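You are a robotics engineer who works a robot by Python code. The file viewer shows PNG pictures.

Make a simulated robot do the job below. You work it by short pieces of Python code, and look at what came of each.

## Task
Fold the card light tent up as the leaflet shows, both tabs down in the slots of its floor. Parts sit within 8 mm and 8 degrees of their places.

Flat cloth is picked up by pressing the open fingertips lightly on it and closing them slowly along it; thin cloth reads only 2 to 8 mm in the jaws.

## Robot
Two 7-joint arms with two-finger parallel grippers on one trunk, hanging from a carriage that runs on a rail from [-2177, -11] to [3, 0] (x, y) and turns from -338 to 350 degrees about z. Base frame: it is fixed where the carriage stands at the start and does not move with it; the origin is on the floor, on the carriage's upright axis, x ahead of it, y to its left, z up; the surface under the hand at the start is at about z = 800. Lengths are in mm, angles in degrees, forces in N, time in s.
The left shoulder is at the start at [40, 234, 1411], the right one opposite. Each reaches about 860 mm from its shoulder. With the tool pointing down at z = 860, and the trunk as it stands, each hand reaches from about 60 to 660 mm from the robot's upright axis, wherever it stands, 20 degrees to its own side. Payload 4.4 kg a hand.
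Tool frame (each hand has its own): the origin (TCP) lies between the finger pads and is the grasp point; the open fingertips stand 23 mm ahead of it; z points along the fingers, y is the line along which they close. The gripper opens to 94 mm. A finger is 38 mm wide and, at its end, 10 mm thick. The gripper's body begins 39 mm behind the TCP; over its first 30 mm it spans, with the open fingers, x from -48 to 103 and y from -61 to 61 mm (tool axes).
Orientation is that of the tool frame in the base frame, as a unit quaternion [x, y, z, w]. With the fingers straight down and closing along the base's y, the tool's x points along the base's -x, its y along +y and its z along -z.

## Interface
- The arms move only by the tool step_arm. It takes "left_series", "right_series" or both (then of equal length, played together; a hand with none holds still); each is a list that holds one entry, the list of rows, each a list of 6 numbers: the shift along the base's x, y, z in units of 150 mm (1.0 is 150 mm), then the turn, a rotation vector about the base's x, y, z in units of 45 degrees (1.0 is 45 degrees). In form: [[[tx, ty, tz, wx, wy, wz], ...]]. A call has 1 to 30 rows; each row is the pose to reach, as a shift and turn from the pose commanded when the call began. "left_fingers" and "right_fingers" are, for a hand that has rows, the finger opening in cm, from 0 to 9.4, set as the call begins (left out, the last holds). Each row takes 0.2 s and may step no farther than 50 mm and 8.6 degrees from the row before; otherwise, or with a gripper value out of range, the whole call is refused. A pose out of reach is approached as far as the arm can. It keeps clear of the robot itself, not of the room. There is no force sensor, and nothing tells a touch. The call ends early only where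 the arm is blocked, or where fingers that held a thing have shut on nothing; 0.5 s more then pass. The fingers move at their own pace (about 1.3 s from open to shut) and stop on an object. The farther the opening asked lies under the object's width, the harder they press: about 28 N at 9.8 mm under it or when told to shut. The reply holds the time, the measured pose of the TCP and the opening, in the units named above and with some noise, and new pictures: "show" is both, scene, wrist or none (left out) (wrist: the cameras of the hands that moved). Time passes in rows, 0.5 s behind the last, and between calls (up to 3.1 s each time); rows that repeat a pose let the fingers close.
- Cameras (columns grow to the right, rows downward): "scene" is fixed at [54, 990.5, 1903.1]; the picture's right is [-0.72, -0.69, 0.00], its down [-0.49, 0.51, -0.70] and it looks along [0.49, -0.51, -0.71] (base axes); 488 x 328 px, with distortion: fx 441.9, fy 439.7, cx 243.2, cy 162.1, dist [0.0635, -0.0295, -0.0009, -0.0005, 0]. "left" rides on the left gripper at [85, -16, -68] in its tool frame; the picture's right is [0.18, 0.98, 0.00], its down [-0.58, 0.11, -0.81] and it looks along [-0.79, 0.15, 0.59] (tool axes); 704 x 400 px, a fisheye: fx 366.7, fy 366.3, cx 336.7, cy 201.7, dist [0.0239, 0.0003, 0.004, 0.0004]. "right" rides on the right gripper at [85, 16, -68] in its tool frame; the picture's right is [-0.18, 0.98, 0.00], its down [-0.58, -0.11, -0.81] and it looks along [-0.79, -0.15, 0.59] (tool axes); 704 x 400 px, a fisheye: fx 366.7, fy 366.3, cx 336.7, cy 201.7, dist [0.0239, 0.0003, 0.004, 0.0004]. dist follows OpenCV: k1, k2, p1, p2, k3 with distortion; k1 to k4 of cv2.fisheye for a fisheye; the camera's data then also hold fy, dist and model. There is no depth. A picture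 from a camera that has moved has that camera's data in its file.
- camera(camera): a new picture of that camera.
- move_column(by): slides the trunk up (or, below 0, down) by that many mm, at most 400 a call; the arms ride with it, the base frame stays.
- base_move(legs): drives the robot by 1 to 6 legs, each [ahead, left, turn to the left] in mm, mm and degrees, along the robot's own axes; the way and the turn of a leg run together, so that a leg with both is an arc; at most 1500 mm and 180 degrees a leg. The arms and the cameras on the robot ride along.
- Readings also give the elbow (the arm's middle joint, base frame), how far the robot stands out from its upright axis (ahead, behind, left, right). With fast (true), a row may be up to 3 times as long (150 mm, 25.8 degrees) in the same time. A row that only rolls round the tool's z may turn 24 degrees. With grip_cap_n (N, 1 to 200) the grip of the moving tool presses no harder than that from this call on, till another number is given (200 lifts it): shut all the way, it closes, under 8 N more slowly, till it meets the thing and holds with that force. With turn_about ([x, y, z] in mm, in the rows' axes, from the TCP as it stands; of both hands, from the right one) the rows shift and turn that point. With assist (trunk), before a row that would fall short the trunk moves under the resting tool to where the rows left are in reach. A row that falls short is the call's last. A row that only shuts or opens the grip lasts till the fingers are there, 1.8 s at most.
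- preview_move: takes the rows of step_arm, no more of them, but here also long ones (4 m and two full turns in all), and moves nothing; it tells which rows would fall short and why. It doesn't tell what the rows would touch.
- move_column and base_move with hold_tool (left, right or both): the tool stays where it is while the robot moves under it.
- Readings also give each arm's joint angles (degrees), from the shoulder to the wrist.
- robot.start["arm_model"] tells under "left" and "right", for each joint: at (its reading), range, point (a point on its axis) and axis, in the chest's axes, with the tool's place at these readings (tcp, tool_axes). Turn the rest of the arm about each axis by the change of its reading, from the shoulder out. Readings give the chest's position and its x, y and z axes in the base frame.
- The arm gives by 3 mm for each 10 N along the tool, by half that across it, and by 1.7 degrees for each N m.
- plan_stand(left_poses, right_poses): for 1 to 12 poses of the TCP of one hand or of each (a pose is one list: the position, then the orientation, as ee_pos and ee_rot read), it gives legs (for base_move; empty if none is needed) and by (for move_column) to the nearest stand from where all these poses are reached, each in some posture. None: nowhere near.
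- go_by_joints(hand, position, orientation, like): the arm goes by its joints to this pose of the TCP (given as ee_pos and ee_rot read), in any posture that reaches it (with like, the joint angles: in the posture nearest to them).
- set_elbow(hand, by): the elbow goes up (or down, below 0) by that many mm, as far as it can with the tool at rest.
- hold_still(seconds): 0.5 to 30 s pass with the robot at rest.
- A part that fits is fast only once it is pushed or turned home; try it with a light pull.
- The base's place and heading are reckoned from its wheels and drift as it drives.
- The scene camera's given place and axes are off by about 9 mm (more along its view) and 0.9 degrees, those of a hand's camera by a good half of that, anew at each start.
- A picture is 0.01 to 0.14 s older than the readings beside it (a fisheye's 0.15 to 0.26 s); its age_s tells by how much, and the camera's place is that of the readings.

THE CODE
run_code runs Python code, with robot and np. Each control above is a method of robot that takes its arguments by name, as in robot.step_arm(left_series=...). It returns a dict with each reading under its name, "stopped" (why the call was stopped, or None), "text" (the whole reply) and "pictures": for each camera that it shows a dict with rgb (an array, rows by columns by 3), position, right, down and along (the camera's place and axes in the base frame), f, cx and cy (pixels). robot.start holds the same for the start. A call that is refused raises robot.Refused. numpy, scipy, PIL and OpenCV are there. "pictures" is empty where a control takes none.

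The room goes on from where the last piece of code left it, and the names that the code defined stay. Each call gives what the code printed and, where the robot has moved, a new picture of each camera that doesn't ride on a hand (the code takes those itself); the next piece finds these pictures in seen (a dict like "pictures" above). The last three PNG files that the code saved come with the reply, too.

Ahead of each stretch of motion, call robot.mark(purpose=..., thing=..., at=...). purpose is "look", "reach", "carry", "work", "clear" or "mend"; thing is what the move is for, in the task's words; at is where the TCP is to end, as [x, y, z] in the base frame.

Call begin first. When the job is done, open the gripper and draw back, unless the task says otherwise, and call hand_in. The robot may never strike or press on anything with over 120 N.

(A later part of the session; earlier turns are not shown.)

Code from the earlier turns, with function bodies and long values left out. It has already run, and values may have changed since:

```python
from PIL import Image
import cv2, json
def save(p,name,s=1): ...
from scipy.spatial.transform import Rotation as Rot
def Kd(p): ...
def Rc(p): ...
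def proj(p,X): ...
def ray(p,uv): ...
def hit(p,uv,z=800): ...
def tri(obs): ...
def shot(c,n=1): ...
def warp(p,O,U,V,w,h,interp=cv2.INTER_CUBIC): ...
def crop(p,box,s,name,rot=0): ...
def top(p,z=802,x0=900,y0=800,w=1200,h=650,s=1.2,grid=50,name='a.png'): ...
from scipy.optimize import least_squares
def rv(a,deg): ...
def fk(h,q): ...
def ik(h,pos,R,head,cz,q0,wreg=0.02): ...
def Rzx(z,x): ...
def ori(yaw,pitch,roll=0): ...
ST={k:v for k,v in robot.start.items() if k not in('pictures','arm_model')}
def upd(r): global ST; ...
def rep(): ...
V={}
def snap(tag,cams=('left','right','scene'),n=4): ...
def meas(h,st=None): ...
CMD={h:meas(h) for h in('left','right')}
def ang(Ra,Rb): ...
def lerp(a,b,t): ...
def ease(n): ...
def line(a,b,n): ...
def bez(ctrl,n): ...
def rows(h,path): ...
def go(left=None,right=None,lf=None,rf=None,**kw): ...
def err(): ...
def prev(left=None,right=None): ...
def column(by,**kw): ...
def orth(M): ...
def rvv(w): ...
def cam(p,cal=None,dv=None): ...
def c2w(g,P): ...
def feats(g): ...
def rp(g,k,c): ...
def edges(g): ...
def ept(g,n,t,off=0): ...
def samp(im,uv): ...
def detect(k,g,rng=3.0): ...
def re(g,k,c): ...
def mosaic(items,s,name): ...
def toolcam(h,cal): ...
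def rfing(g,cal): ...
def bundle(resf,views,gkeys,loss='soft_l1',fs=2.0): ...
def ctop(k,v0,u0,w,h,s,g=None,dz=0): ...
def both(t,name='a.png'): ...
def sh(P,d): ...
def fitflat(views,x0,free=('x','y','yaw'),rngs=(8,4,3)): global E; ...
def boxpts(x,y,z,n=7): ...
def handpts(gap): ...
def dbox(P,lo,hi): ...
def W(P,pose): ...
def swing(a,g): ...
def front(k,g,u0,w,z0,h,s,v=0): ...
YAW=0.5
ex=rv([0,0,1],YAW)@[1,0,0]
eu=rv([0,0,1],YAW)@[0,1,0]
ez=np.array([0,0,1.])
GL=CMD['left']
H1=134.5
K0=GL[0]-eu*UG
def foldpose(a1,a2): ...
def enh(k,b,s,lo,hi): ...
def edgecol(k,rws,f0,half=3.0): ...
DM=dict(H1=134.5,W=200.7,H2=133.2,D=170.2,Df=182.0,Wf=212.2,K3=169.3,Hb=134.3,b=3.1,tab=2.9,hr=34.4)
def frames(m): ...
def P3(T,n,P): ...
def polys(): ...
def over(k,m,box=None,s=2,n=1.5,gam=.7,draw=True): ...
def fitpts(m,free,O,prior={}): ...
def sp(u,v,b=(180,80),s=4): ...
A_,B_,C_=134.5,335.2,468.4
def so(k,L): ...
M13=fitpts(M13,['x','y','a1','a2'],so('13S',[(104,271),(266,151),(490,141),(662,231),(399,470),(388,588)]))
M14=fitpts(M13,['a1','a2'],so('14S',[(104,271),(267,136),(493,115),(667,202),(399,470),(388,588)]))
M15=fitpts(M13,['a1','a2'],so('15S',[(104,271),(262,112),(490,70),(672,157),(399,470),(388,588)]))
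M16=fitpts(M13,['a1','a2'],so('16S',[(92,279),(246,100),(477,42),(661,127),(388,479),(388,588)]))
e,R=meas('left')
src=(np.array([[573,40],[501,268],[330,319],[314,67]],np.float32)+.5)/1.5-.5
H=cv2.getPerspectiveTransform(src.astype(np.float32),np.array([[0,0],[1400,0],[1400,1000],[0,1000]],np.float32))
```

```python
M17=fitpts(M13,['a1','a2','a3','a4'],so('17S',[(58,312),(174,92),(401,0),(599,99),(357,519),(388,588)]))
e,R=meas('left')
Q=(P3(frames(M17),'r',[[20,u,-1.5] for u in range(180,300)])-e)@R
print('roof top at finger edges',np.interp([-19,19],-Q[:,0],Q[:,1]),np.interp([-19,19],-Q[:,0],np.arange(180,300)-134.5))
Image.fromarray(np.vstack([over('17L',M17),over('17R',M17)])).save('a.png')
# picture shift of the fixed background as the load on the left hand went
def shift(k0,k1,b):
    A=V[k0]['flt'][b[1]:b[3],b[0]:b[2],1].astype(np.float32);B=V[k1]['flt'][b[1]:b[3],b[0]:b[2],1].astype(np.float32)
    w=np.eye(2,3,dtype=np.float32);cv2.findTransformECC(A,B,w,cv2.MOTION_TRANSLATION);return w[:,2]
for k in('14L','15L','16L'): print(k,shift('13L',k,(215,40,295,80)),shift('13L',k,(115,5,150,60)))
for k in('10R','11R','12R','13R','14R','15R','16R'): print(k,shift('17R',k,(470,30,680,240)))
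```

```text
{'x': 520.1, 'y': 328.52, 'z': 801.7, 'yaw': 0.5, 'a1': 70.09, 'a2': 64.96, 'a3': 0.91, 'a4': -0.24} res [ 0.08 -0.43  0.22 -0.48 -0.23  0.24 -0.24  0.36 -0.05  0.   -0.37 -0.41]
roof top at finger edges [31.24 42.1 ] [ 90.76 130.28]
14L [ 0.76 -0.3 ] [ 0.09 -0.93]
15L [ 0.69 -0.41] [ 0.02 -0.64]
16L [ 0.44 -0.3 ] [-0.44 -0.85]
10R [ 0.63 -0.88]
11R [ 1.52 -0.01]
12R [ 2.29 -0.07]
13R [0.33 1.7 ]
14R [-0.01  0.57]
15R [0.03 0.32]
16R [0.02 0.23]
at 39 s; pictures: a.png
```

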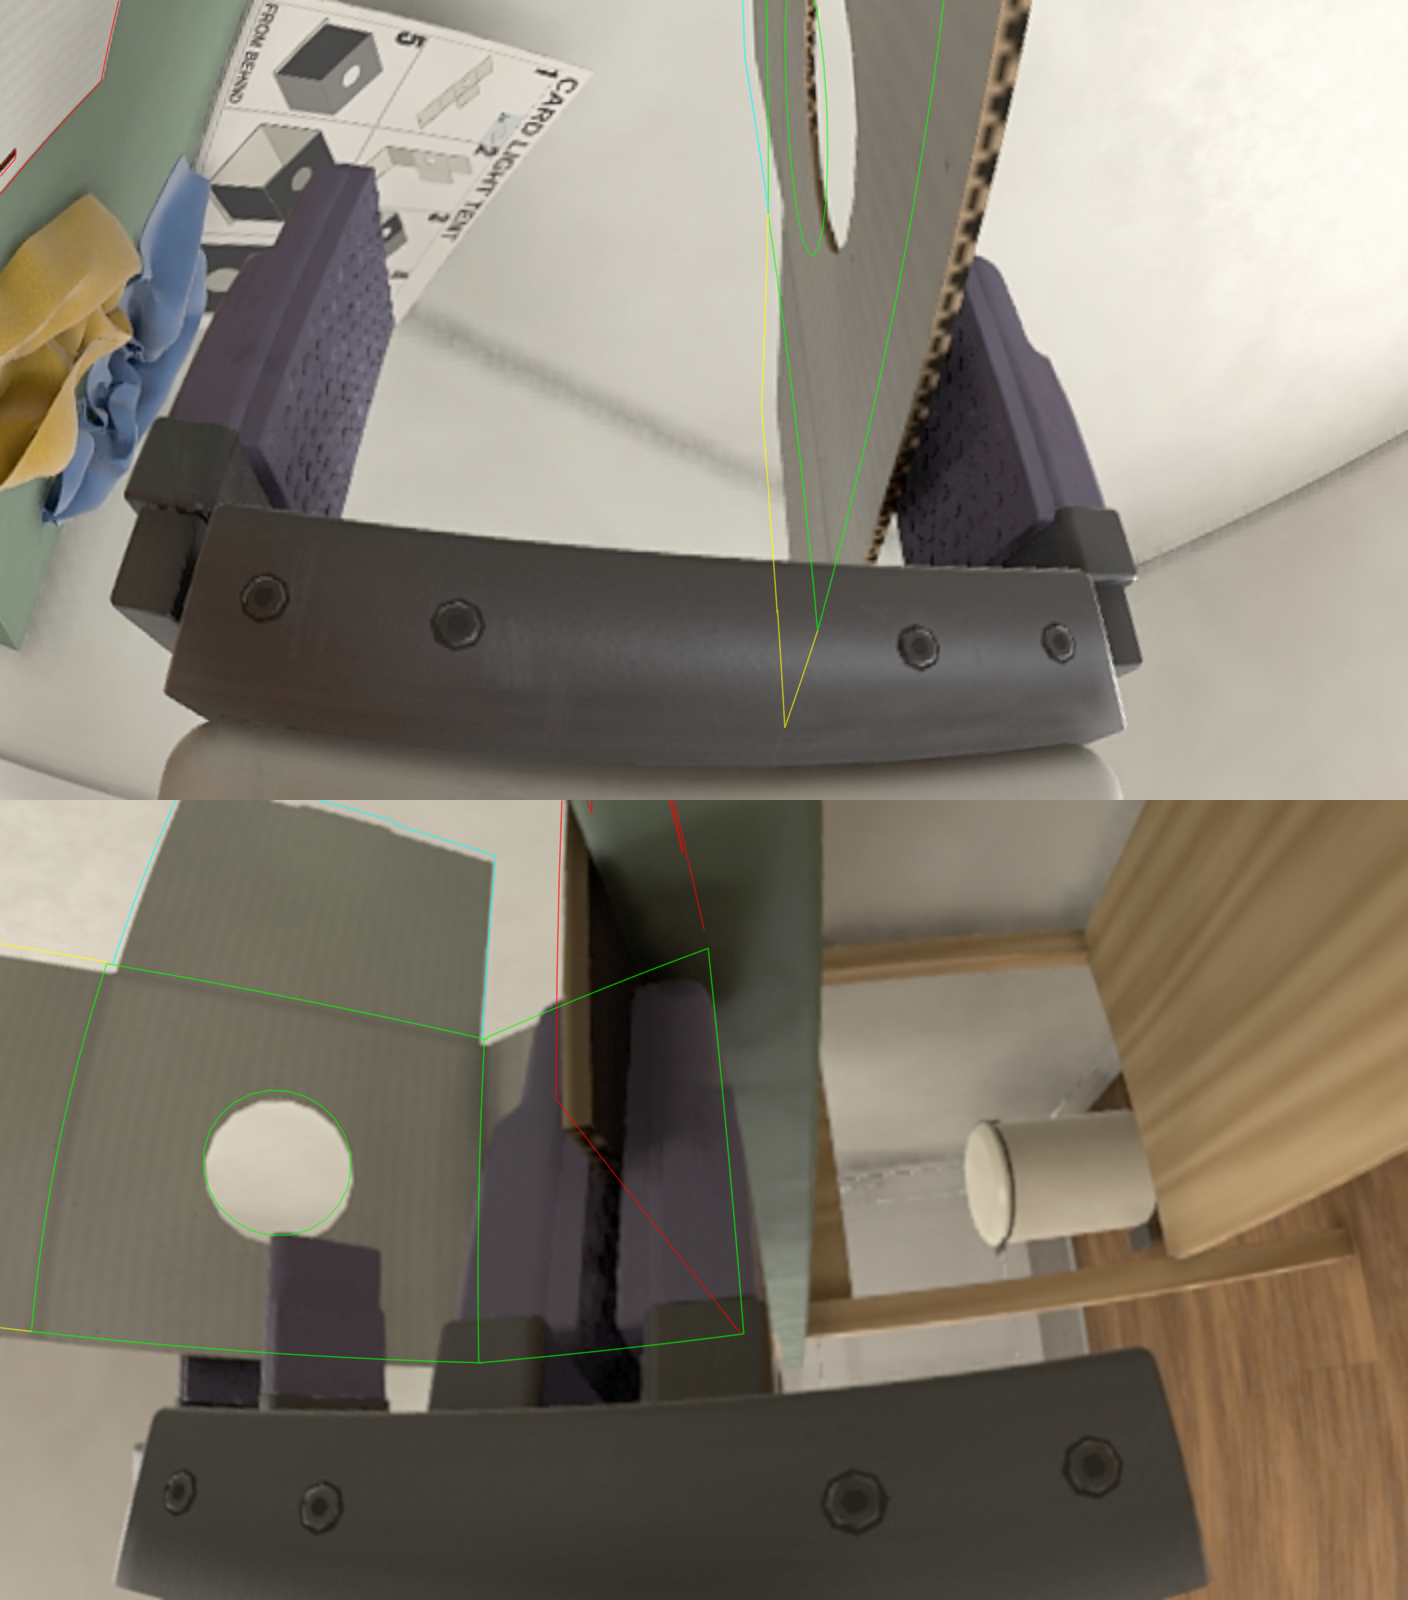

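```python
SG=110.
def roofpose(a1,a2,s=None,dz=0):
    s=s or SG;R1=rv(ex,a1);R2=rv(ex,a1+a2)
    return (K0+ex*4+R1@eu*H1+R2@eu*s+ez*dz,R2@rv(ez,-15)@GL[1])
g=roofpose(89,90)
print(g)
pl=line(CMD['left'],g,9);prev(pl)
robot.mark(purpose='mend',thing='card light tent: fold the roof down again (step 3)',at=g[0].tolist())
go(pl,lf=1.2);snap('18');both('18')
```

```text
(array([532.83, 220.41, 939.35]), array([[-0.27, -0.  ,  0.96],
       [ 0.96,  0.02,  0.27],
       [-0.02,  1.  , -0.  ]]))
every row is in reach
left at [533.9 221.4 939.4] d [1.07 0.99 0.05] dr [ 0.27 -0.15  0.08] gap 12.2 q [26.2, 23.7, -49.3, 111.8, -43.4, -63.8, -20.1] elb [147.5, 396.0, 862.2]
right at [522.2 151.6 802.1] d [0.7  0.1  1.95] dr [-0.03 -0.18  0.1 ] gap 2.5 q [44.1, 10.7, -91.4, 83.7, -49.7, -69.8, 14.1] elb [341.8, -215.5, 899.2]
stopped None chest [1.0, -0.2, 1166.7] t 41.2
at 41 s; pictures: scene, a.png
```

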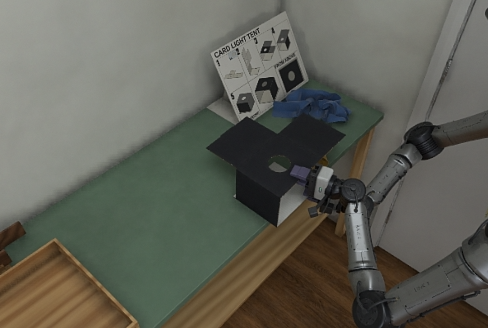

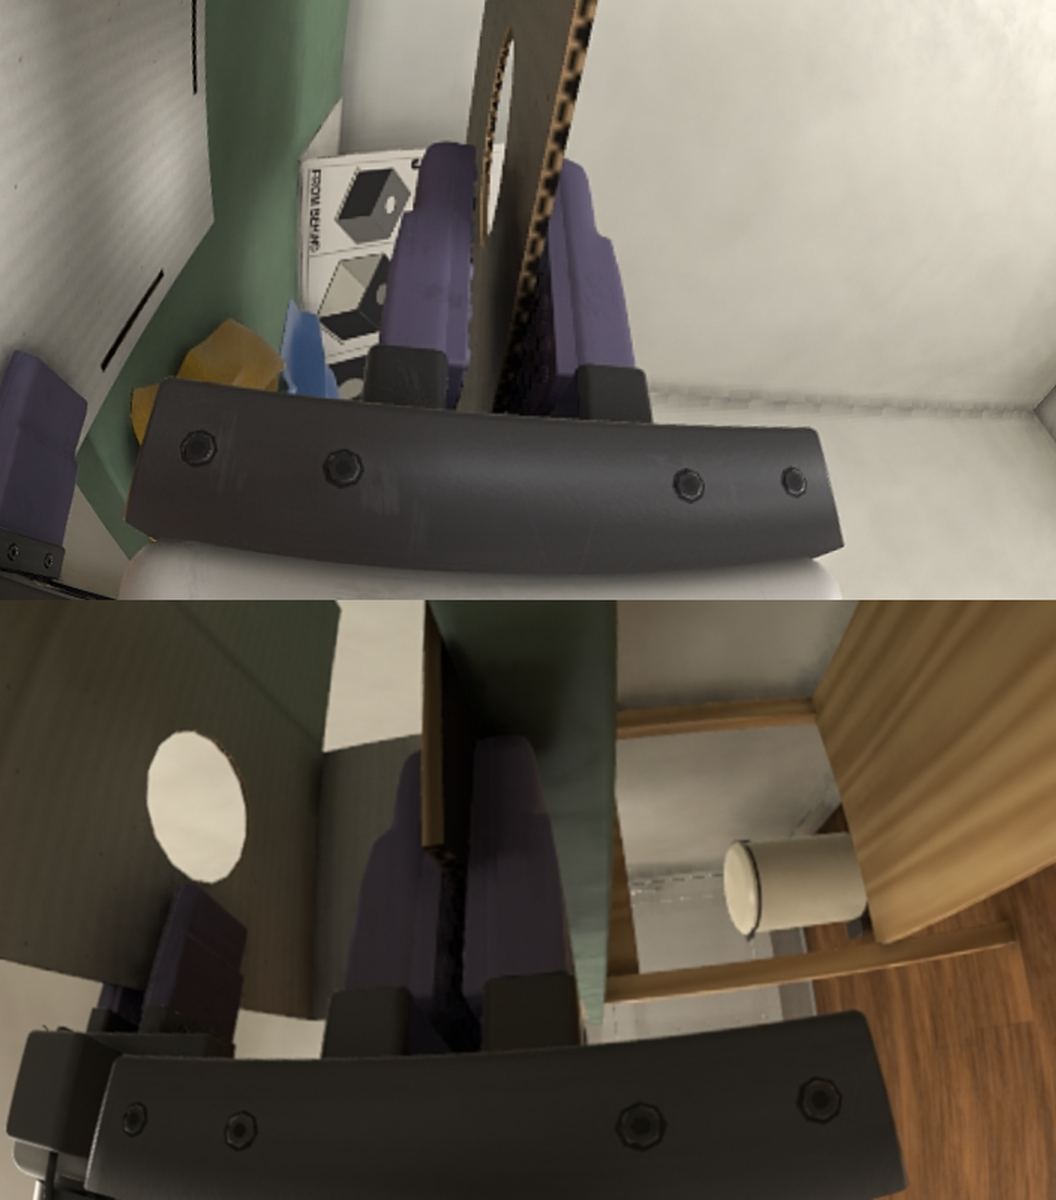

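```python
go([CMD['left']],lf=0);snap('19',n=6)
M=dict(x=516.7,y=328.8,z=801.7,yaw=.5,a1=90,a2=89,a3=0,a4=0)
# generic edge fit: list of (view,panel,p0,p1,kind); kind 'e' step edge, 'd' dark line
def edgepts(m,L,rng):
    T=frames(m);out=[]
    for k,pn,Pp,kind in L:
        c=cam(V[k]);im=V[k]['flt'];Pp=np.array(Pp,float)
        if len(Pp)==2: Pp=np.linspace(Pp[0],Pp[1],14)
        uv=proj(c,P3(T,pn,Pp));Tn=np.gradient(uv,axis=0);N=np.c_[-Tn[:,1],Tn[:,0]];N/=np.linalg.norm(N,axis=1)[:,None];o=[]
        for P_,u,nn in zip(Pp,uv,N):
            if not(2<u[0]<im.shape[1]-3 and 2<u[1]<im.shape[0]-3): continue
            s=np.arange(-rng-1,rng+1.01,.2);tt=np.array([nn[1],-nn[0]]);y=np.mean([samp(im,u+s[:,None]*nn+tt*j) for j in(-1,0,1)],0)[:,0]
            d=np.abs(np.gradient(y)) if kind=='e' else np.linspace(y[0],y[-1],len(y))-y
            if d.max()<(1.5 if kind=='e' else 15): continue
            i=np.argmax(d);w=np.clip(d-.5*d.max(),0,None)*(np.abs(s-s[i])<(1.5 if kind=='e' else 3));s0=(w*s).sum()/w.sum()
            o.append([*P_,*(u+s0*nn),*nn])
        if o: out.append((k,pn,np.array(o)))
    return out
def fitedges(m,free,L,prior={},rngs=(5,3,2.5),extra=None,verbose=True):
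    m0=dict(m);mm=dict(m);C={k:cam(V[k]) for k in set(l[0] for l in L)}
    for rng in rngs:
        EP=edgepts(mm,L,rng)
        def f(x):
            q=dict(mm);q.update(zip(free,x));T=frames(q)
            r=[((proj(C[k],P3(T,pn,o[:,:3]))-o[:,3:5])*o[:,5:7]).sum(1) for k,pn,o in EP]
            return np.concatenate(r+[[(q[k]-m0.get(k,0))/v for k,v in prior.items()]]+([extra(q,T)] if extra else []))
        s=least_squares(f,[mm.get(k,0) for k in free],loss='soft_l1',f_scale=.7);mm.update(zip(free,map(float,s.x)))
    if verbose:
        i=np.cumsum([0]+[len(o) for _,_,o in EP]);print({k:round(v,2) for k,v in mm.items()},'rms',s.fun.std().round(2),np.array([np.median(s.fun[a:b]) for a,b in zip(i[:-1],i[1:])]))
    return mm
def floorL(k): return [(k,'f',[(182,-95,1.5),(182,-208,1.5)],'e'),(k,'f',[(50,-212.2,1.5),(176,-212.2,1.5)],'e'),(k,'f',[(57,-200.45,1.5),(113,-200.45,1.5)],'d'),(k,'f',[(169.35,-90,1.5),(169.35,-129,1.5)],'d')]
Mf=fitedges(M,['x','y','z','yaw'],floorL('19L'))
Image.fromarray(over('19L',M,(40,0,420,260),4)).save('a.png');Image.fromarray(over('19R',M,(0,0,420,320),3)).save('b.png')
```

```text
left at [533.8 223.3 937.6] d [ 0.97  2.89 -1.75] dr [ 0.27 -0.15  0.08] gap 2.3 q [26.2, 23.7, -49.3, 111.7, -43.5, -63.7, -19.9] elb [146.7, 394.4, 860.4]
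right at [522.2 151.6 802.1] d [0.7  0.1  1.95] dr [-0.03 -0.18  0.1 ] gap 2.5 q [44.1, 10.7, -91.4, 83.7, -49.7, -69.8, 14.1] elb [341.8, -215.5, 899.2]
stopped None chest [1.0, -0.2, 1166.7] t 42.0
{'x': 519.49, 'y': 333.33, 'z': 801.85, 'yaw': 0.28, 'a1': 90, 'a2': 89, 'a3': 0, 'a4': 0} rms 0.15 [-0.14 -0.04  0.08  0.12]
at 42 s; pictures: scene, a.png, b.png
```

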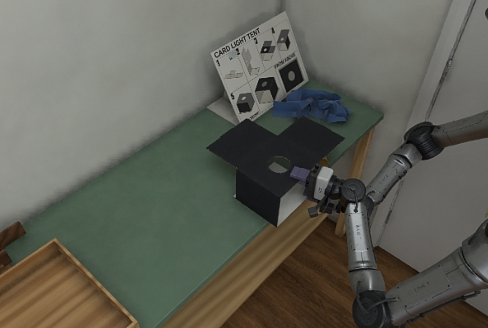

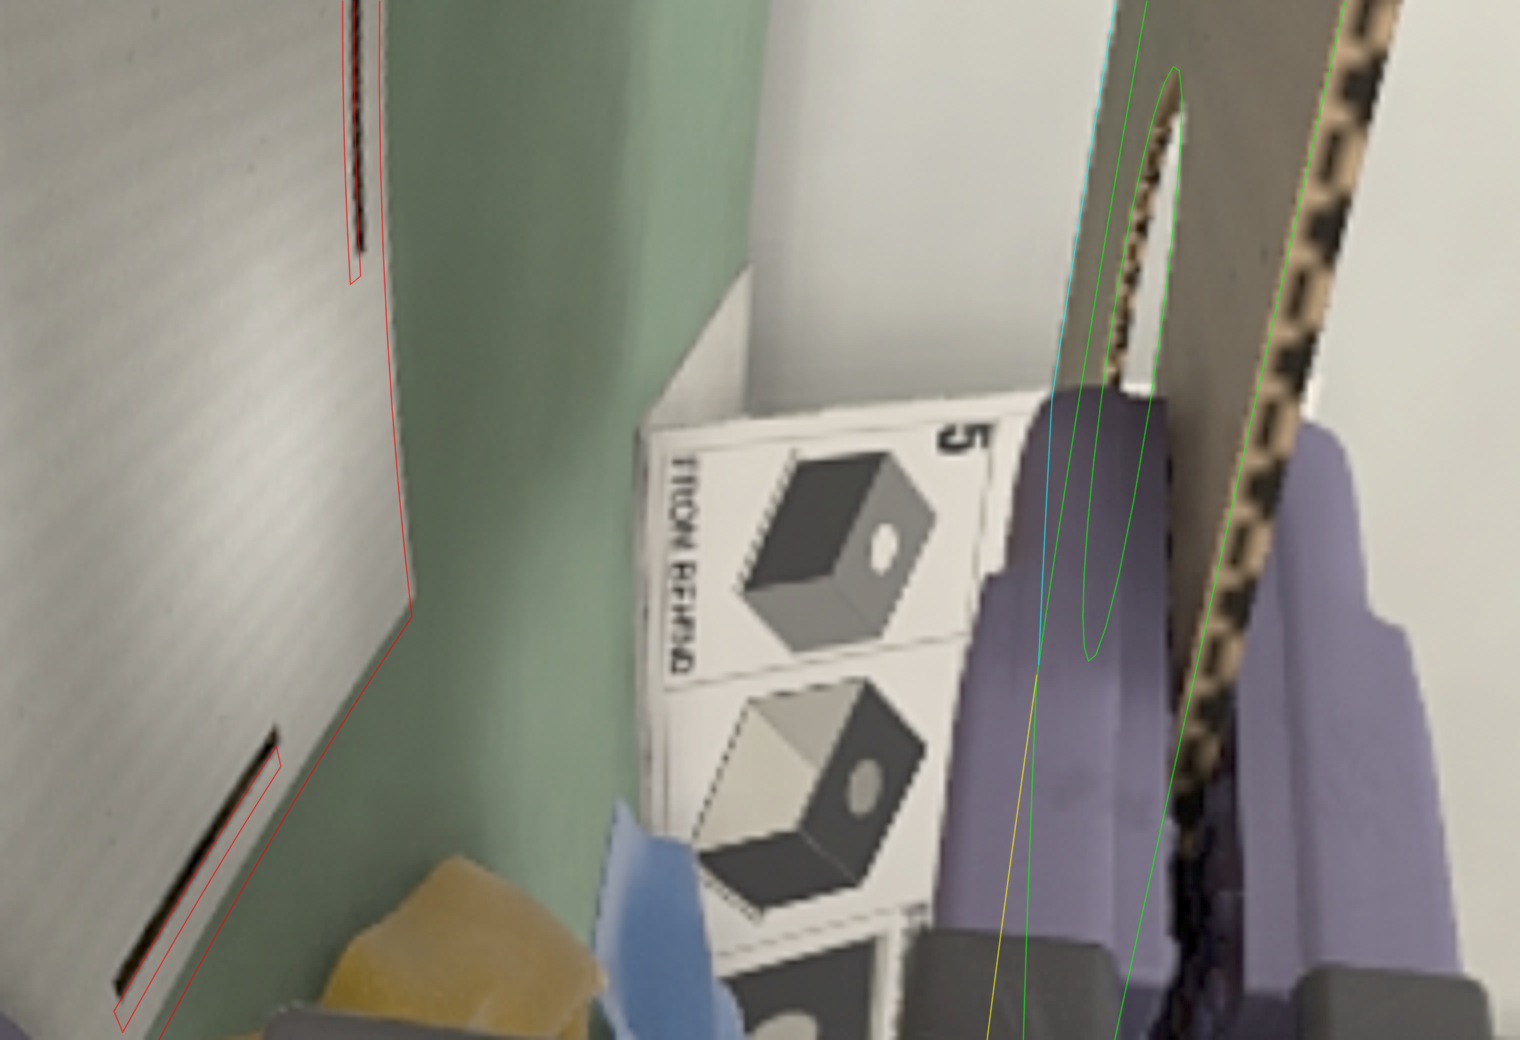

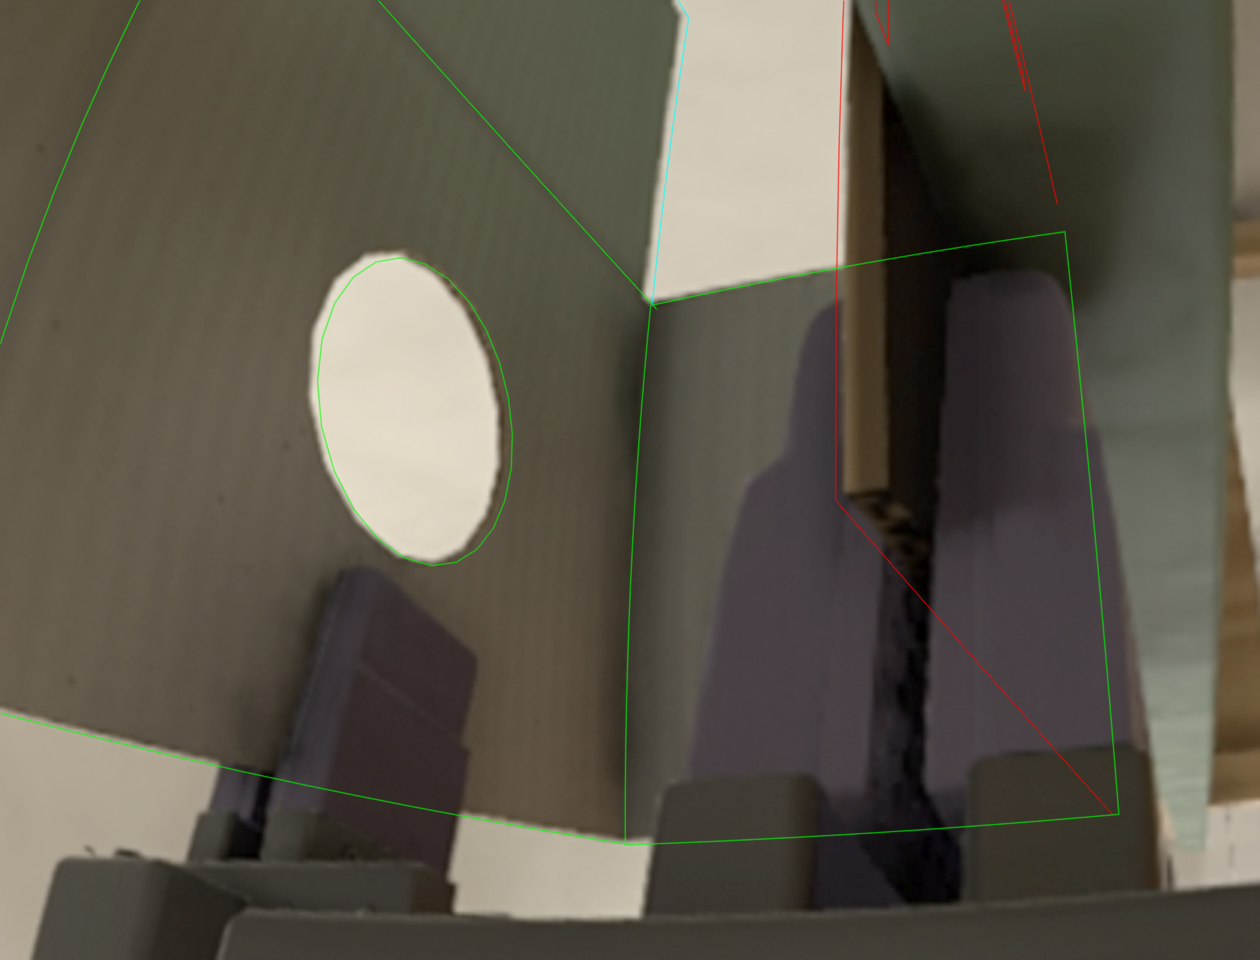

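```python
MU=DM['H1']+DM['W']/2
def circ(t0,t1,n=14,nn=1.5): 
    t=np.radians(np.linspace(t0,t1,n));return np.c_[85.1+34.25*np.cos(t),MU+34.25*np.sin(t),np.full(n,nn)]
def roofL(k): return [(k,'r',[(0,188,1.5),(0,218,1.5)],'e'),(k,'r',[(0,188,-1.5),(0,203,-1.5)],'e')]
def gripcon(k,holetop=(333.8,21.0)):
    c=cam(V[k]);e,R=V[k]['ee']
    az=lambda X:np.arctan2(-X[...,0],X[...,2])
    a0=az(ray(c,holetop)@R)
    def ex_(q,T):
        Q=(P3(T,'r',[[15,245,0],[170,245,0],[15,335,0],[15,135,0]])-e)@R
        a=az((P3(T,'r',circ(0,360,180))-c['position'])@R).min()
        return np.r_[Q[:,1]/[.3,.5,.4,.4],(a-a0)*367]
    return ex_
M19=fitedges(dict(Mf,rx=0,ry=0),['x','y','z','yaw','rx','ry','a1','a2'],floorL('19L')+roofL('19L')[1:],prior=dict(rx=.3,ry=.3),extra=gripcon('19L'),rngs=(5,3,2.5))
e,R=V['19L']['ee'];T=frames(M19)
print('ee',e,'TCP in roof',T['r'][0].T@(e-T['r'][1]),'tool z in roof',(T['r'][0].T@R[:,2]).tolist())
k='19R'
LR=[(k,'r',circ(-150,-10),'e'),(k,'r',circ(40,170),'e'),(k,'r',[(0,140,1.5),(0,205,1.5)],'e'),(k,'r',[(0,275,1.5),(0,320,1.5)],'e'),(k,'w1',[(170.2,75,1.5),(170.2,128,1.5)],'e'),(k,'b',[(180,137.6,1.5),(295,137.6,1.5)],'e'),(k,'f',[(3,-212.2,1.5),(50,-212.2,1.5)],'e')]
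LR[0]=(k,'r',circ(-130,10,14,-1.5),'e')
def fc(q,T): return proj(cam(V['19R']),P3(T,'f',[0,-212.2,1.5]))[0]-(np.array([845,493])+.5)/3+.5
MR=fitedges(dict(M,rx=0,ry=0),['x','y','z','yaw','rx','ry','a1','a2'],LR,prior=dict(rx=.2,ry=.2),extra=fc)
print(V['19R']['ee'][0])
Image.fromarray(over('19L',M19,(40,0,420,260),4)).save('a.png')
```

```text
{'x': 519.15, 'y': 333.29, 'z': 802.12, 'yaw': 0.32, 'a1': 92.75, 'a2': 86.34, 'a3': 0, 'a4': 0, 'rx': 0.08, 'ry': -0.02} rms 0.64 [-0.16 -0.05  0.08  0.06  0.13]
ee [533.96 222.46 938.01] TCP in roof [ 14.24 238.78  -0.03] tool z in roof [0.9648779798146345, -0.2626883638077243, -0.0023038204900717074]
{'x': 518.04, 'y': 331.33, 'z': 801.99, 'yaw': 0.52, 'a1': 91.89, 'a2': 87.3, 'a3': 0, 'a4': 0, 'rx': 0.04, 'ry': -0.35} rms 0.43 [-0.56 -0.26 -0.15  0.12  0.21  0.32 -0.16]
[522.14 151.05 801.97]
at 42 s; pictures: a.png
```

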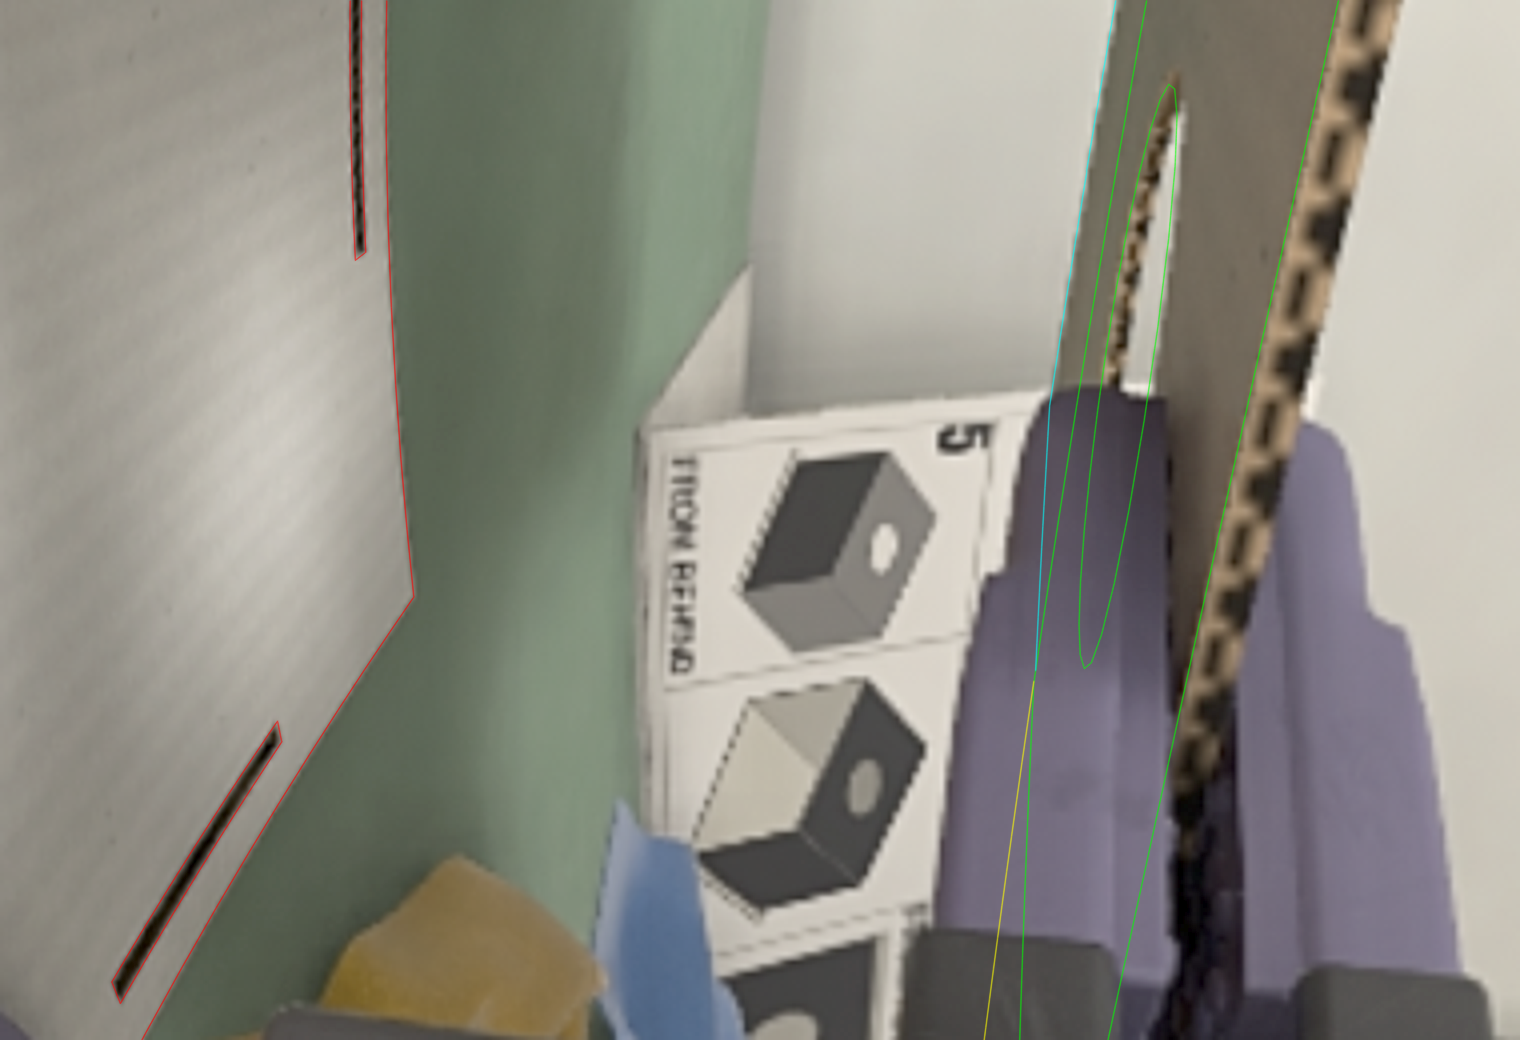

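```python
def Rt(psi,p): return Rzx([np.cos(np.radians(p))*np.cos(np.radians(psi)),np.cos(np.radians(p))*np.sin(np.radians(psi)),-np.sin(np.radians(p))],[0,0,1])
def corners(gap,which): return np.array([[x,s*(gap/2+t),23] for x in(-19,19) for s in which for t in(0,10)],float)
def TM(a1=90,a2=90,a3=0,a4=0): return frames(dict(x=0,y=0,z=0,yaw=0,a1=a1,a2=a2,a3=a3,a4=a4))
def pushside(T,R,gap,L,v,off=0):
    n=-T['w2'][0][:,2];P=P3(T,'w2',[v,B_+L,-1.5])[0];c=corners(gap,(-1,1))@R.T;m=c.mean(0)
    return (P-m+n*(off-((c-m)@n).min()),R)
def pushback(T,R,L,uB,off=0):
    n=-T['b'][0][:,2];P=P3(T,'b',[DM['K3']+L,A_+uB,-1.5])[0];c=corners(93.7,(1,))@R.T;m=R@[0,46.85,23]
    return (P-m+n*(off-((c-m)@n).min()),R)
def toW(TF,P): return (TF[0]+TF[1]@P[0],TF[1]@P[1])
PB={'f':([0,-212.2,-1.5],[182,0,1.5]),'w1':([0,0,-1.5],[170.2,A_,1.5]),'r':([0,A_,-1.5],[169.3,B_,1.5]),'w2':([0,B_,-1.5],[170.2,C_+3,1.5]),'b':([169.3,A_+3,-1.5],[306.5,B_-3,1.5])}
def parts(gap):
    fg=lambda s:np.vstack([boxpts((-19,19),(s*gap/2,s*(gap/2+10)),(5,23)),boxpts((-19,19),(s*gap/2,s*(gap/2+15)),(-39,5),9)])
    return dict(A=fg(-1),B=fg(1),body=np.vstack([boxpts((-48,28),(-61,61),(-60,-39),13),boxpts((-48,42),(-55,55),(-200,-60),13)]),cam=boxpts((62,105),(-8,40),(-92,-45)))
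def clear(P,T,gap):
    o={}
    for nm,Q in parts(gap).items():
        X=W(Q,P);d={pn:dbox((X-T[pn][1])@T[pn][0],*PB[pn]) for pn in PB};ks=sorted(d,key=d.get)
        o[nm]='%s %.1f %s %.0f z%.0f'%(ks[0],d[ks[0]],ks[1],d[ks[1]],X[:,2].min())
    return o
seq=[]
for a in(0,30,60,90):
    T=TM(89.2,89.3,a);P=pushside(T,Rt(80+a/9,45-a/9),30,88,85);seq.append(P);print('side',a,P[0],clear(P,T,30))
for a in(0,20,40,60,75,90):
    T=TM(90,90,90,a);P=pushback(T,Rt(115,42-12*a/90),55+20*a/90,173);seq.append(P);print('back',a,P[0],clear(P,T,93.7))
for yaw,gy,dv_ in((0,200,45),(-15,230,48),(-25,250,55),(-35,280,65)):
    Rz=rv(ez,yaw);O=np.array([522,gy,801.8])-Rz@[3,-179.5,0]+Rz@[dv_,0,0];TF=(O,Rz)
    print('yaw',yaw,'corners',[(O+Rz@c)[:2].round() for c in([0,0,0],[0,-212,0],[182,-212,0])])
    q=np.array(ST['right_joint angles'])
    for P in seq:
        q,e=ik('right',*toW(TF,P),10.1,1166.5,q);print('  ',round(e,1),q.round())
```

```text
side 0 [  82.18 -302.34  173.69] {'A': 'w2 0.2 r 76 z144', 'B': 'w2 -0.0 r 82 z144', 'body': 'w2 28.5 r 128 z167', 'cam': 'w2 105.5 r 141 z249'}
side 30 [  83.01 -297.63  121.28] {'A': 'w2 -0.0 r 69 z92', 'B': 'w2 2.2 r 73 z92', 'body': 'w2 47.6 r 106 z111', 'cam': 'w2 92.4 r 105 z198'}
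side 60 [  83.95 -266.99   81.58] {'A': 'w2 0.0 r 67 z52', 'B': 'w2 2.0 r 68 z52', 'body': 'w2 58.6 r 79 z68', 'cam': 'w2 60.7 r 61 z158'}
side 90 [  85.   -231.88   65.28] {'A': 'w2 -0.0 f 37 z37', 'B': 'w2 0.0 f 37 z37', 'body': 'w2 46.7 r 56 z48', 'cam': 'w2 28.3 r 29 z142'}
back 0 [ 189.06 -208.29  165.51] {'A': 'w2 17.9 r 18 z136', 'B': 'b -0.0 r 56 z136', 'body': 'b 43.8 w2 70 z156', 'cam': 'b 105.7 r 106 z242'}
back 20 [ 194.86 -208.92  141.5 ] {'A': 'w2 3.8 r 5 z112', 'B': 'b -0.0 r 56 z112', 'body': 'b 49.9 w2 56 z129', 'cam': 'r 83.9 b 84 z218'}
back 40 [ 190.07 -209.52  114.9 ] {'A': 'w2 0.1 r 14 z86', 'B': 'b 0.0 r 53 z86', 'body': 'w2 39.8 r 40 z100', 'cam': 'r 58.2 b 59 z192'}
back 60 [ 173.82 -210.08   90.93] {'A': 'w2 0.8 r 33 z62', 'B': 'b 0.0 w2 46 z62', 'body': 'w2 25.4 r 27 z73', 'cam': 'r 34.1 w2 35 z167'}
back 75 [ 155.14 -210.48   77.87] {'A': 'w2 1.3 r 44 z50', 'B': 'b -0.0 w2 28 z50', 'body': 'w2 19.6 b 22 z58', 'cam': 'r 20.1 w2 21 z154'}
back 90 [ 140.77 -210.85   71.  ] {'A': 'w2 1.8 f 43 z43', 'B': 'b -0.0 w2 15 z43', 'body': 'w2 15.2 b 19 z49', 'cam': 'r 12.4 w2 13 z147'}
yaw 0 corners [array([564., 380.]), array([564., 168.]), array([746., 168.])]
   0.0 [  91.   26. -105.   79.  -63.   35.  -32.]
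   0.0 [ 82.  25. -99.  74. -62.  35. -44.]
   0.0 [ 74.  20. -92.  65. -59.  37. -55.]
   0.0 [ 69.  13. -86.  55. -56.  41. -65.]
   62.7 [ 81.  -7. -70.  10. -65.  74. -92.]
   70.2 [ 79.  -7. -69.  10. -64.  72. -94.]
   71.3 [ 77.  -6. -67.  10. -64.  71. -96.]
   64.8 [ 74.  -6. -66.  10. -63.  71. -98.]
   55.0 [  72.   -7.  -65.   10.  -61.   73. -100.]
   47.4 [  71.   -7.  -64.   10.  -61.   74. -101.]
yaw -15 corners [array([612., 392.]), array([557., 187.]), array([733., 140.])]
   0.0 [ 101.   26. -120.   93.  -94.   21.   18.]
   0.0 [  90.   27. -113.   89.  -97.   19.   10.]
   0.0 [  80.   24. -104.   80.  -90.   19.   -8.]
   0.0 [ 71.  19. -93.  70. -80.  23. -28.]
   21.5 [ 81.  -5. -70.  10. -64.  71. -84.]
   27.7 [ 79.  -5. -69.  10. -63.  69. -86.]
   28.6 [ 76.  -5. -67.  10. -63.  68. -89.]
   23.0 [ 73.  -5. -65.  10. -61.  67. -92.]
   14.4 [ 71.  -5. -64.  10. -60.  68. -94.]
   7.7 [ 70.  -6. -63.  10. -59.  68. -95.]
yaw -25 corners [array([645., 391.]), array([555., 199.]), array([720., 122.])]
   0.1 [ 119.   10. -147.  100.   14.  -10.  -61.]
   0.0 [ 106.   17. -137.   97.   18.  -14.  -80.]
   0.0 [  95.   17. -129.   87.   18.  -12.  -91.]
   0.0 [  89.   14. -124.   78.   17.   -6.  -97.]
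   0.0 [  90.    3. -123.   31.  -11.   55.  -79.]
   0.0 [  84.    2. -113.   23.  -18.   58.  -82.]
   0.0 [  80.    1. -106.   21.  -22.   57.  -85.]
   0.0 [  77.    5. -102.   29.  -24.   52.  -86.]
   0.0 [  76.    7. -101.   36.  -24.   46.  -86.]
   0.0 [  75.    9. -101.   41.  -23.   43.  -88.]
yaw -35 corners [array([676., 391.]), array([554., 218.]), array([703., 113.])]
   0.1 [ 121.    5. -147.  105.   24.  -21.  -57.]
   0.0 [ 104.   16. -133.  101.   24.  -29.  -80.]
   0.0 [  91.   17. -123.   92.   22.  -27.  -92.]
   0.0 [  84.   15. -117.   83.   21.  -22. -100.]
   0.0 [  97.   10. -129.   53.   -9.   34.  -71.]
   0.0 [  91.   12. -119.   51.  -19.   35.  -70.]
   0.0 [  85.   13. -112.   50.  -25.   34.  -71.]
   0.0 [  80.   14. -107.   52.  -28.   31.  -72.]
   0.0 [  78.   15. -104.   55.  -31.   27.  -72.]
   0.0 [  75.   15. -101.   58.  -33.   25.  -72.]
at 42 s; pictures: none, as the robot has not moved
```

```python
def grip_from(P,a1,a2,Rz):
    T=TM(a1,a2);pr=np.array([14.3,A_+105.8,0]);O=P[0]-Rz@P3(T,'r',pr)[0]
    return O,(pr,T['r'][0].T@Rz.T@P[1])
Rz0=rv(ez,YAW)
OL,GRIP=grip_from(CMD['left'],92,87,Rz0)
OR=CMD['right'][0]-Rz0@[2.5,-180.3,-1.0]
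def lpose(TF,a1,a2,dz=0):
    T=TM(a1,a2);return toW(TF,(P3(T,'r',GRIP[0])[0]+[0,0,dz],T['r'][0]@GRIP[1]))
print(OL,OR)
piv=CMD['right'][0].copy();Rr=CMD['right'][1]
def moved(O,t,yaw=-30,dy=112):
    Q=rv(ez,yaw*t);return (piv+[0,dy*t,0]+Q@(O-piv),Q@Rz0)
ts=ease(14)
pl=[lpose(moved(OL,t),92-2.8*t,87+2.3*t) for t in ts];pr=[(piv+[0,112*t,.7*min(1,4*t)],rv(ez,-30*t)@Rr) for t in ts]
prev(pl,pr);print(pl[-1][0],pr[-1][0],ik('right',*pr[-1],10.1,1166.5,np.array(ST['right_joint angles'])))
```

```text
[517.57 330.76 803.08] [517.43 331.77 801.15]
right hand would fall short: row 12, 13, 14 (row 12: the arm would meet the robot's body; short by 4.0 mm and 1.0 degrees; the last pose is in reach with the trunk moved by -250.0 mm; with assist the robot looks for a place from which the rows are in reach)
[569.02 323.25 940.34] [521.5  263.5  800.85] (array([ 45.13, -23.  , -89.91,  39.12, -41.46, -87.94,  19.22]), np.float64(8.912652988843462))
at 42 s; pictures: scene
```

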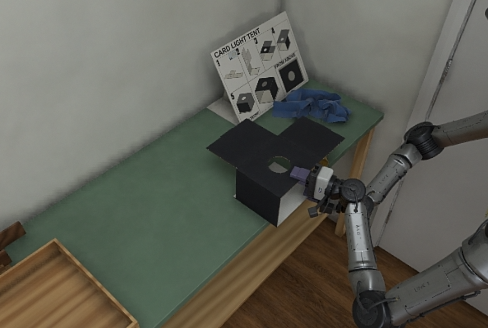

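```python
YW,DY=-28,80
pl=[lpose(moved(OL,t,YW,DY),92-2.8*t,87+2.3*t) for t in ts];pr=[(piv+[0,DY*t,.7*min(1,4*t)],rv(ez,YW*t)@Rr) for t in ts]
txt=robot.preview_move(left_series=rows('left',pl),right_series=rows('right',pr))['text'];print(txt)
TL=moved(OL,1,YW,DY);TR=moved(OR,1,YW,DY)
TF=(TR[0]+TR[1]@[60,0,0],TR[1]);print([(TF[0]+TF[1]@c)[:2].round() for c in([0,0,0],[0,-212,0],[182,-212,0])])
q=np.array([90,15,-120,60,0,30,-80.])
for P in seq:
    q,e=ik('right',*toW(TF,P),10.1,1166.5,q);print('  ',round(e,1),q.round())
if txt.startswith('every'):
    robot.mark(purpose='carry',thing='card light tent: turn it so its back is in reach',at=pl[-1][0].tolist())
    go(pl,pr);snap('20');both('20')
```

```text
every row is in reach
[array([656., 365.]), array([558., 177.]), array([719.,  93.])]
   0.0 [ 114.   20. -138.  103.   41.  -18.  -96.]
   0.0 [  99.   26. -126.  100.   36.  -21. -108.]
   0.0 [  89.   24. -119.   91.   33.  -17. -114.]
   0.0 [  85.   20. -118.   82.   33.  -11. -117.]
   0.0 [  94.    8. -128.   41.   -6.   48.  -80.]
   0.0 [  87.    9. -117.   37.  -16.   50.  -80.]
   0.0 [  82.   10. -109.   36.  -21.   49.  -82.]
   0.0 [  79.   12. -104.   40.  -24.   46.  -84.]
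   0.0 [  76.   13. -101.   45.  -26.   42.  -84.]
   0.0 [ 74.  15. -98.  49. -28.  39. -84.]
left at [568.  294.2 937.6] d [ 1.1   1.33 -2.74] dr [ 0.08 -0.04  0.05] gap 2.5 q [32.7, 41.9, -48.9, 104.8, -25.5, -23.7, -13.0] elb [130.6, 496.4, 928.2]
right at [521.8 231.6 802.2] d [0.3  0.1  1.35] dr [-0.11  0.01  0.09] gap 2.5 q [41.5, -16.4, -83.9, 49.8, -49.4, -88.3, 14.5] elb [288.8, -49.3, 904.1]
stopped None chest [0.8, 0.1, 1166.7] t 45.2
at 45 s; pictures: scene, a.png
```

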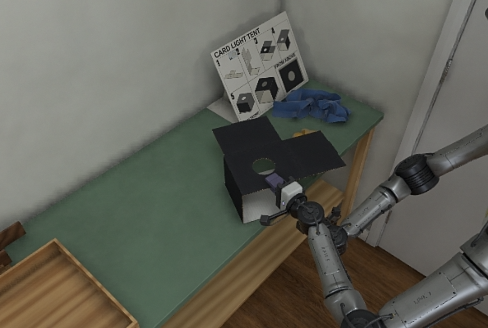

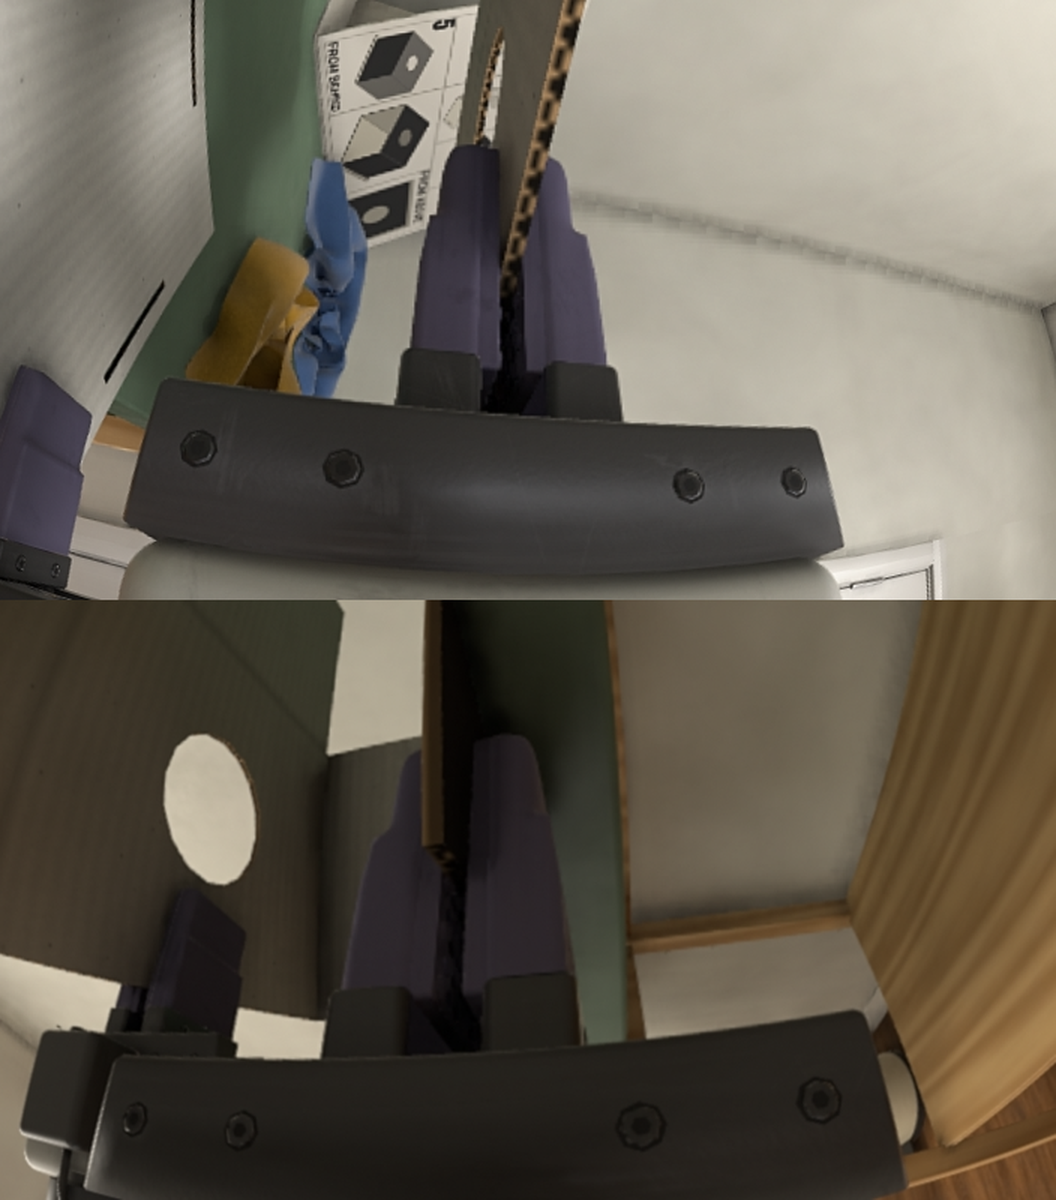

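```python
def guess(k,a1,a2,a3=0,a4=0):
    cam(V[k]);e,R=V[k]['ee'];T=TM(a1,a2);Rf=R@GRIP[1].T@T['r'][0].T;O=e-Rf@P3(T,'r',GRIP[0])[0]
    yaw=np.degrees(np.arctan2(Rf[1,0],Rf[0,0]));w=np.degrees(Rot.from_matrix(rv(ez,-yaw)@Rf).as_rotvec())
    return dict(x=float(O[0]),y=float(O[1]),z=float(O[2]),yaw=float(yaw),rx=float(w[0]),ry=float(w[1]),a1=a1,a2=a2,a3=a3,a4=a4)
def state(k,a1,a2,a3=0,a4=0,L=None,free=(),**kw):
    m=fitedges(guess(k,a1,a2,a3,a4),['x','y','z','yaw','rx','ry','a1','a2']+list(free),(L or floorL(k))+roofL(k)[1:],prior=dict(rx=1,ry=.3,yaw=.15),extra=gripcon(k,(333.6,17.5)),**kw)
    print('  tilt %.2f'%(180-m['a1']-m['a2']));return m
M19=state('19L',92,87);M20=state('20L',89.2,89.3)
TL2=(TL[0]+TL[1]@[60,0,0],TL[1]);TF=(TR[0]+TR[1]@[60,0,1.0],TR[1])
def toT(TF,P): return (TF[1].T@(P[0]-TF[0]),TF[1].T@P[1])
def sidepose(a,off=0,a1=89.2,a2=89.3): return pushside(TM(a1,a2,a),Rt(90,45-a/9),30,85,100,off)
s0=toT(TF,CMD['right']);s1=sidepose(0,8);print(s0[0],s1[0],ang(s0[1],s1[1]))
ctrl=[s0,(np.array([-80,-300,10.]),lerp(s0,s1,.25)[1]),(np.array([-110,-340,215.]),lerp(s0,s1,.55)[1]),(np.array([-10,-310,240.]),lerp(s0,s1,.85)[1]),s1]
pt=[s0]+bez(ctrl,19);pr=[toW(TF,p) for p in pt]
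sl=np.r_[0,ease(8),np.ones(11)];pl=[sh(CMD['left'],TL[1]@[60*t,0,-.5*t]) for t in sl]
for p,t in zip(pt,sl): print(p[0].round(),clear(sh(p,[60*(1-t),0,0]),TM(89.2,89.3),30))
prev(pl,pr)
def prevlong(h,path):
    p0,R0_=CMD[h];return [[list(map(float,np.r_[(p-p0)/150,np.degrees(Rot.from_matrix(R@R0_.T).as_rotvec())/45])) for p,R in path]]
ex_=pr[::2]+[toW(TF,p) for p in [sidepose(a) for a in(0,30,60,90)]+seq[4:]]
print(robot.preview_move(left_series=prevlong('left',pl[::2]+[pl[-1]]*10),right_series=prevlong('right',ex_))['text'])
```

```text
{'x': 518.93, 'y': 332.33, 'z': 802.0, 'yaw': 0.53, 'rx': 0.21, 'ry': -0.12, 'a1': 91.67, 'a2': 87.29, 'a3': 0, 'a4': 0} rms 0.53 [-0.14 -0.12  0.12  0.05  0.05]
  tilt 1.04
{'x': 603.84, 'y': 392.91, 'z': 801.49, 'yaw': -27.44, 'rx': 0.02, 'ry': 0.07, 'a1': 89.09, 'a2': 89.53, 'a3': 0, 'a4': 0} rms 0.71 [-0.1  -0.14  0.1   0.05  0.22]
  tilt 1.38
[ -57.5 -180.3   -1.3] [ 100.   -299.38  181.5 ] 135.66414619496135
[ -58. -180.   -1.] {'A': 'f 12.2 r 109 z14', 'B': 'f 14.8 r 153 z-31', 'body': 'f 26.0 w2 83 z-62', 'cam': 'f 45.8 w2 134 z-41'}
[ -60. -194.    1.] {'A': 'f 13.7 w2 106 z15', 'B': 'f 11.1 w2 151 z-30', 'body': 'f 37.3 w2 83 z-63', 'cam': 'f 61.3 w2 127 z-36'}
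[ -64. -211.    7.] {'A': 'f 18.7 w2 100 z18', 'B': 'f 4.8 w2 144 z-26', 'body': 'f 52.5 w2 82 z-61', 'cam': 'f 80.0 w2 115 z-27'}
[ -67. -228.   16.] {'A': 'f 31.8 w2 91 z26', 'B': 'f 9.3 w2 133 z-18', 'body': 'f 70.9 w2 82 z-55', 'cam': 'w2 98.8 f 101 z-12'}
[ -71. -246.   31.] {'A': 'f 51.8 w2 80 z38', 'B': 'f 29.2 w2 117 z-5', 'body': 'w2 82.7 f 91 z-44', 'cam': 'w2 78.9 f 123 z8'}
[ -74. -262.   49.] {'A': 'w2 67.4 f 76 z55', 'B': 'f 52.7 w2 99 z13', 'body': 'w2 87.0 f 111 z-27', 'cam': 'w2 59.7 f 145 z36'}
[ -76. -277.   71.] {'A': 'w2 58.5 r 86 z74', 'B': 'f 78.2 w2 79 z35', 'body': 'w2 89.3 f 130 z-6', 'cam': 'w2 48.9 r 159 z68'}
[ -75. -290.   95.] {'A': 'w2 55.4 r 92 z95', 'B': 'w2 59.7 f 103 z60', 'body': 'w2 80.5 f 148 z19', 'cam': 'w2 51.3 r 165 z102'}
[ -72. -300.  120.] {'A': 'w2 55.8 r 99 z115', 'B': 'w2 43.7 r 104 z85', 'body': 'w2 64.5 r 161 z46', 'cam': 'w2 52.1 r 171 z138'}
[ -66. -307.  143.] {'A': 'w2 57.0 r 103 z135', 'B': 'w2 27.5 r 104 z109', 'body': 'w2 47.3 r 164 z74', 'cam': 'w2 53.8 r 176 z172'}
[ -56. -312.  165.] {'A': 'w2 61.6 r 107 z152', 'B': 'w2 25.2 r 105 z131', 'body': 'w2 42.7 r 167 z101', 'cam': 'w2 69.8 r 181 z204'}
[ -43. -314.  182.] {'A': 'w2 61.1 r 109 z165', 'B': 'w2 24.2 r 107 z148', 'body': 'w2 43.1 r 168 z126', 'cam': 'w2 90.3 r 185 z230'}
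[ -27. -314.  195.] {'A': 'w2 53.3 r 108 z175', 'B': 'w2 18.9 r 108 z161', 'body': 'w2 44.7 r 169 z147', 'cam': 'w2 107.8 r 187 z251'}
[  -8. -313.  203.] {'A': 'w2 44.2 r 106 z180', 'B': 'w2 25.4 r 109 z169', 'body': 'w2 47.2 r 168 z163', 'cam': 'w2 120.6 r 187 z265'}
[  12. -311.  206.] {'A': 'w2 37.5 r 104 z181', 'B': 'w2 29.3 r 108 z173', 'body': 'w2 51.6 r 166 z174', 'cam': 'w2 128.5 r 185 z273'}
[  32. -308.  205.] {'A': 'w2 34.5 r 102 z178', 'B': 'w2 29.2 r 104 z173', 'body': 'w2 53.6 r 163 z180', 'cam': 'w2 131.4 r 179 z276'}
[  52. -305.  201.] {'A': 'w2 29.3 r 97 z173', 'B': 'w2 25.9 r 98 z170', 'body': 'w2 52.4 r 157 z183', 'cam': 'w2 129.9 r 171 z274'}
[  70. -303.  195.] {'A': 'w2 22.5 r 90 z166', 'B': 'w2 20.6 r 92 z164', 'body': 'w2 48.9 r 151 z182', 'cam': 'w2 125.5 r 162 z269'}
[  87. -301.  188.] {'A': 'w2 15.0 r 85 z159', 'B': 'w2 14.2 r 85 z158', 'body': 'w2 44.3 r 145 z179', 'cam': 'w2 119.6 r 154 z263'}
[ 100. -299.  182.] {'A': 'w2 8.0 r 80 z152', 'B': 'w2 8.0 r 80 z152', 'body': 'w2 40.0 r 139 z175', 'cam': 'w2 113.6 r 146 z257'}
Traceback (most recent call last):
  File "code40", line 18, in <module>
    prev(pl,pr)
    ~~~~^^^^^^^
  File "code8", line 49, in prev
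    if right: a['right_series']=rows('right',right)
                                ~~~~^^^^^^^^^^^^^^^
  File "code8", line 24, in rows
    assert np.linalg.norm(np.array(p)-prev[0])<49.5 and ang(R,prev[1])<8.55,(np.linalg.norm(np.array(p)-prev[0]),ang(R,prev[1]))
           ^^^^^^^^^^^^^^^^^^^^^^^^^^^^^^^^^^^^^^^^^^^^^^^^^^^^^^^^^^^^^^^^
AssertionError: (np.float64(26.59239234717835), np.float64(8.809632051824687))
at 45 s; pictures: none, as the robot has not moved
```

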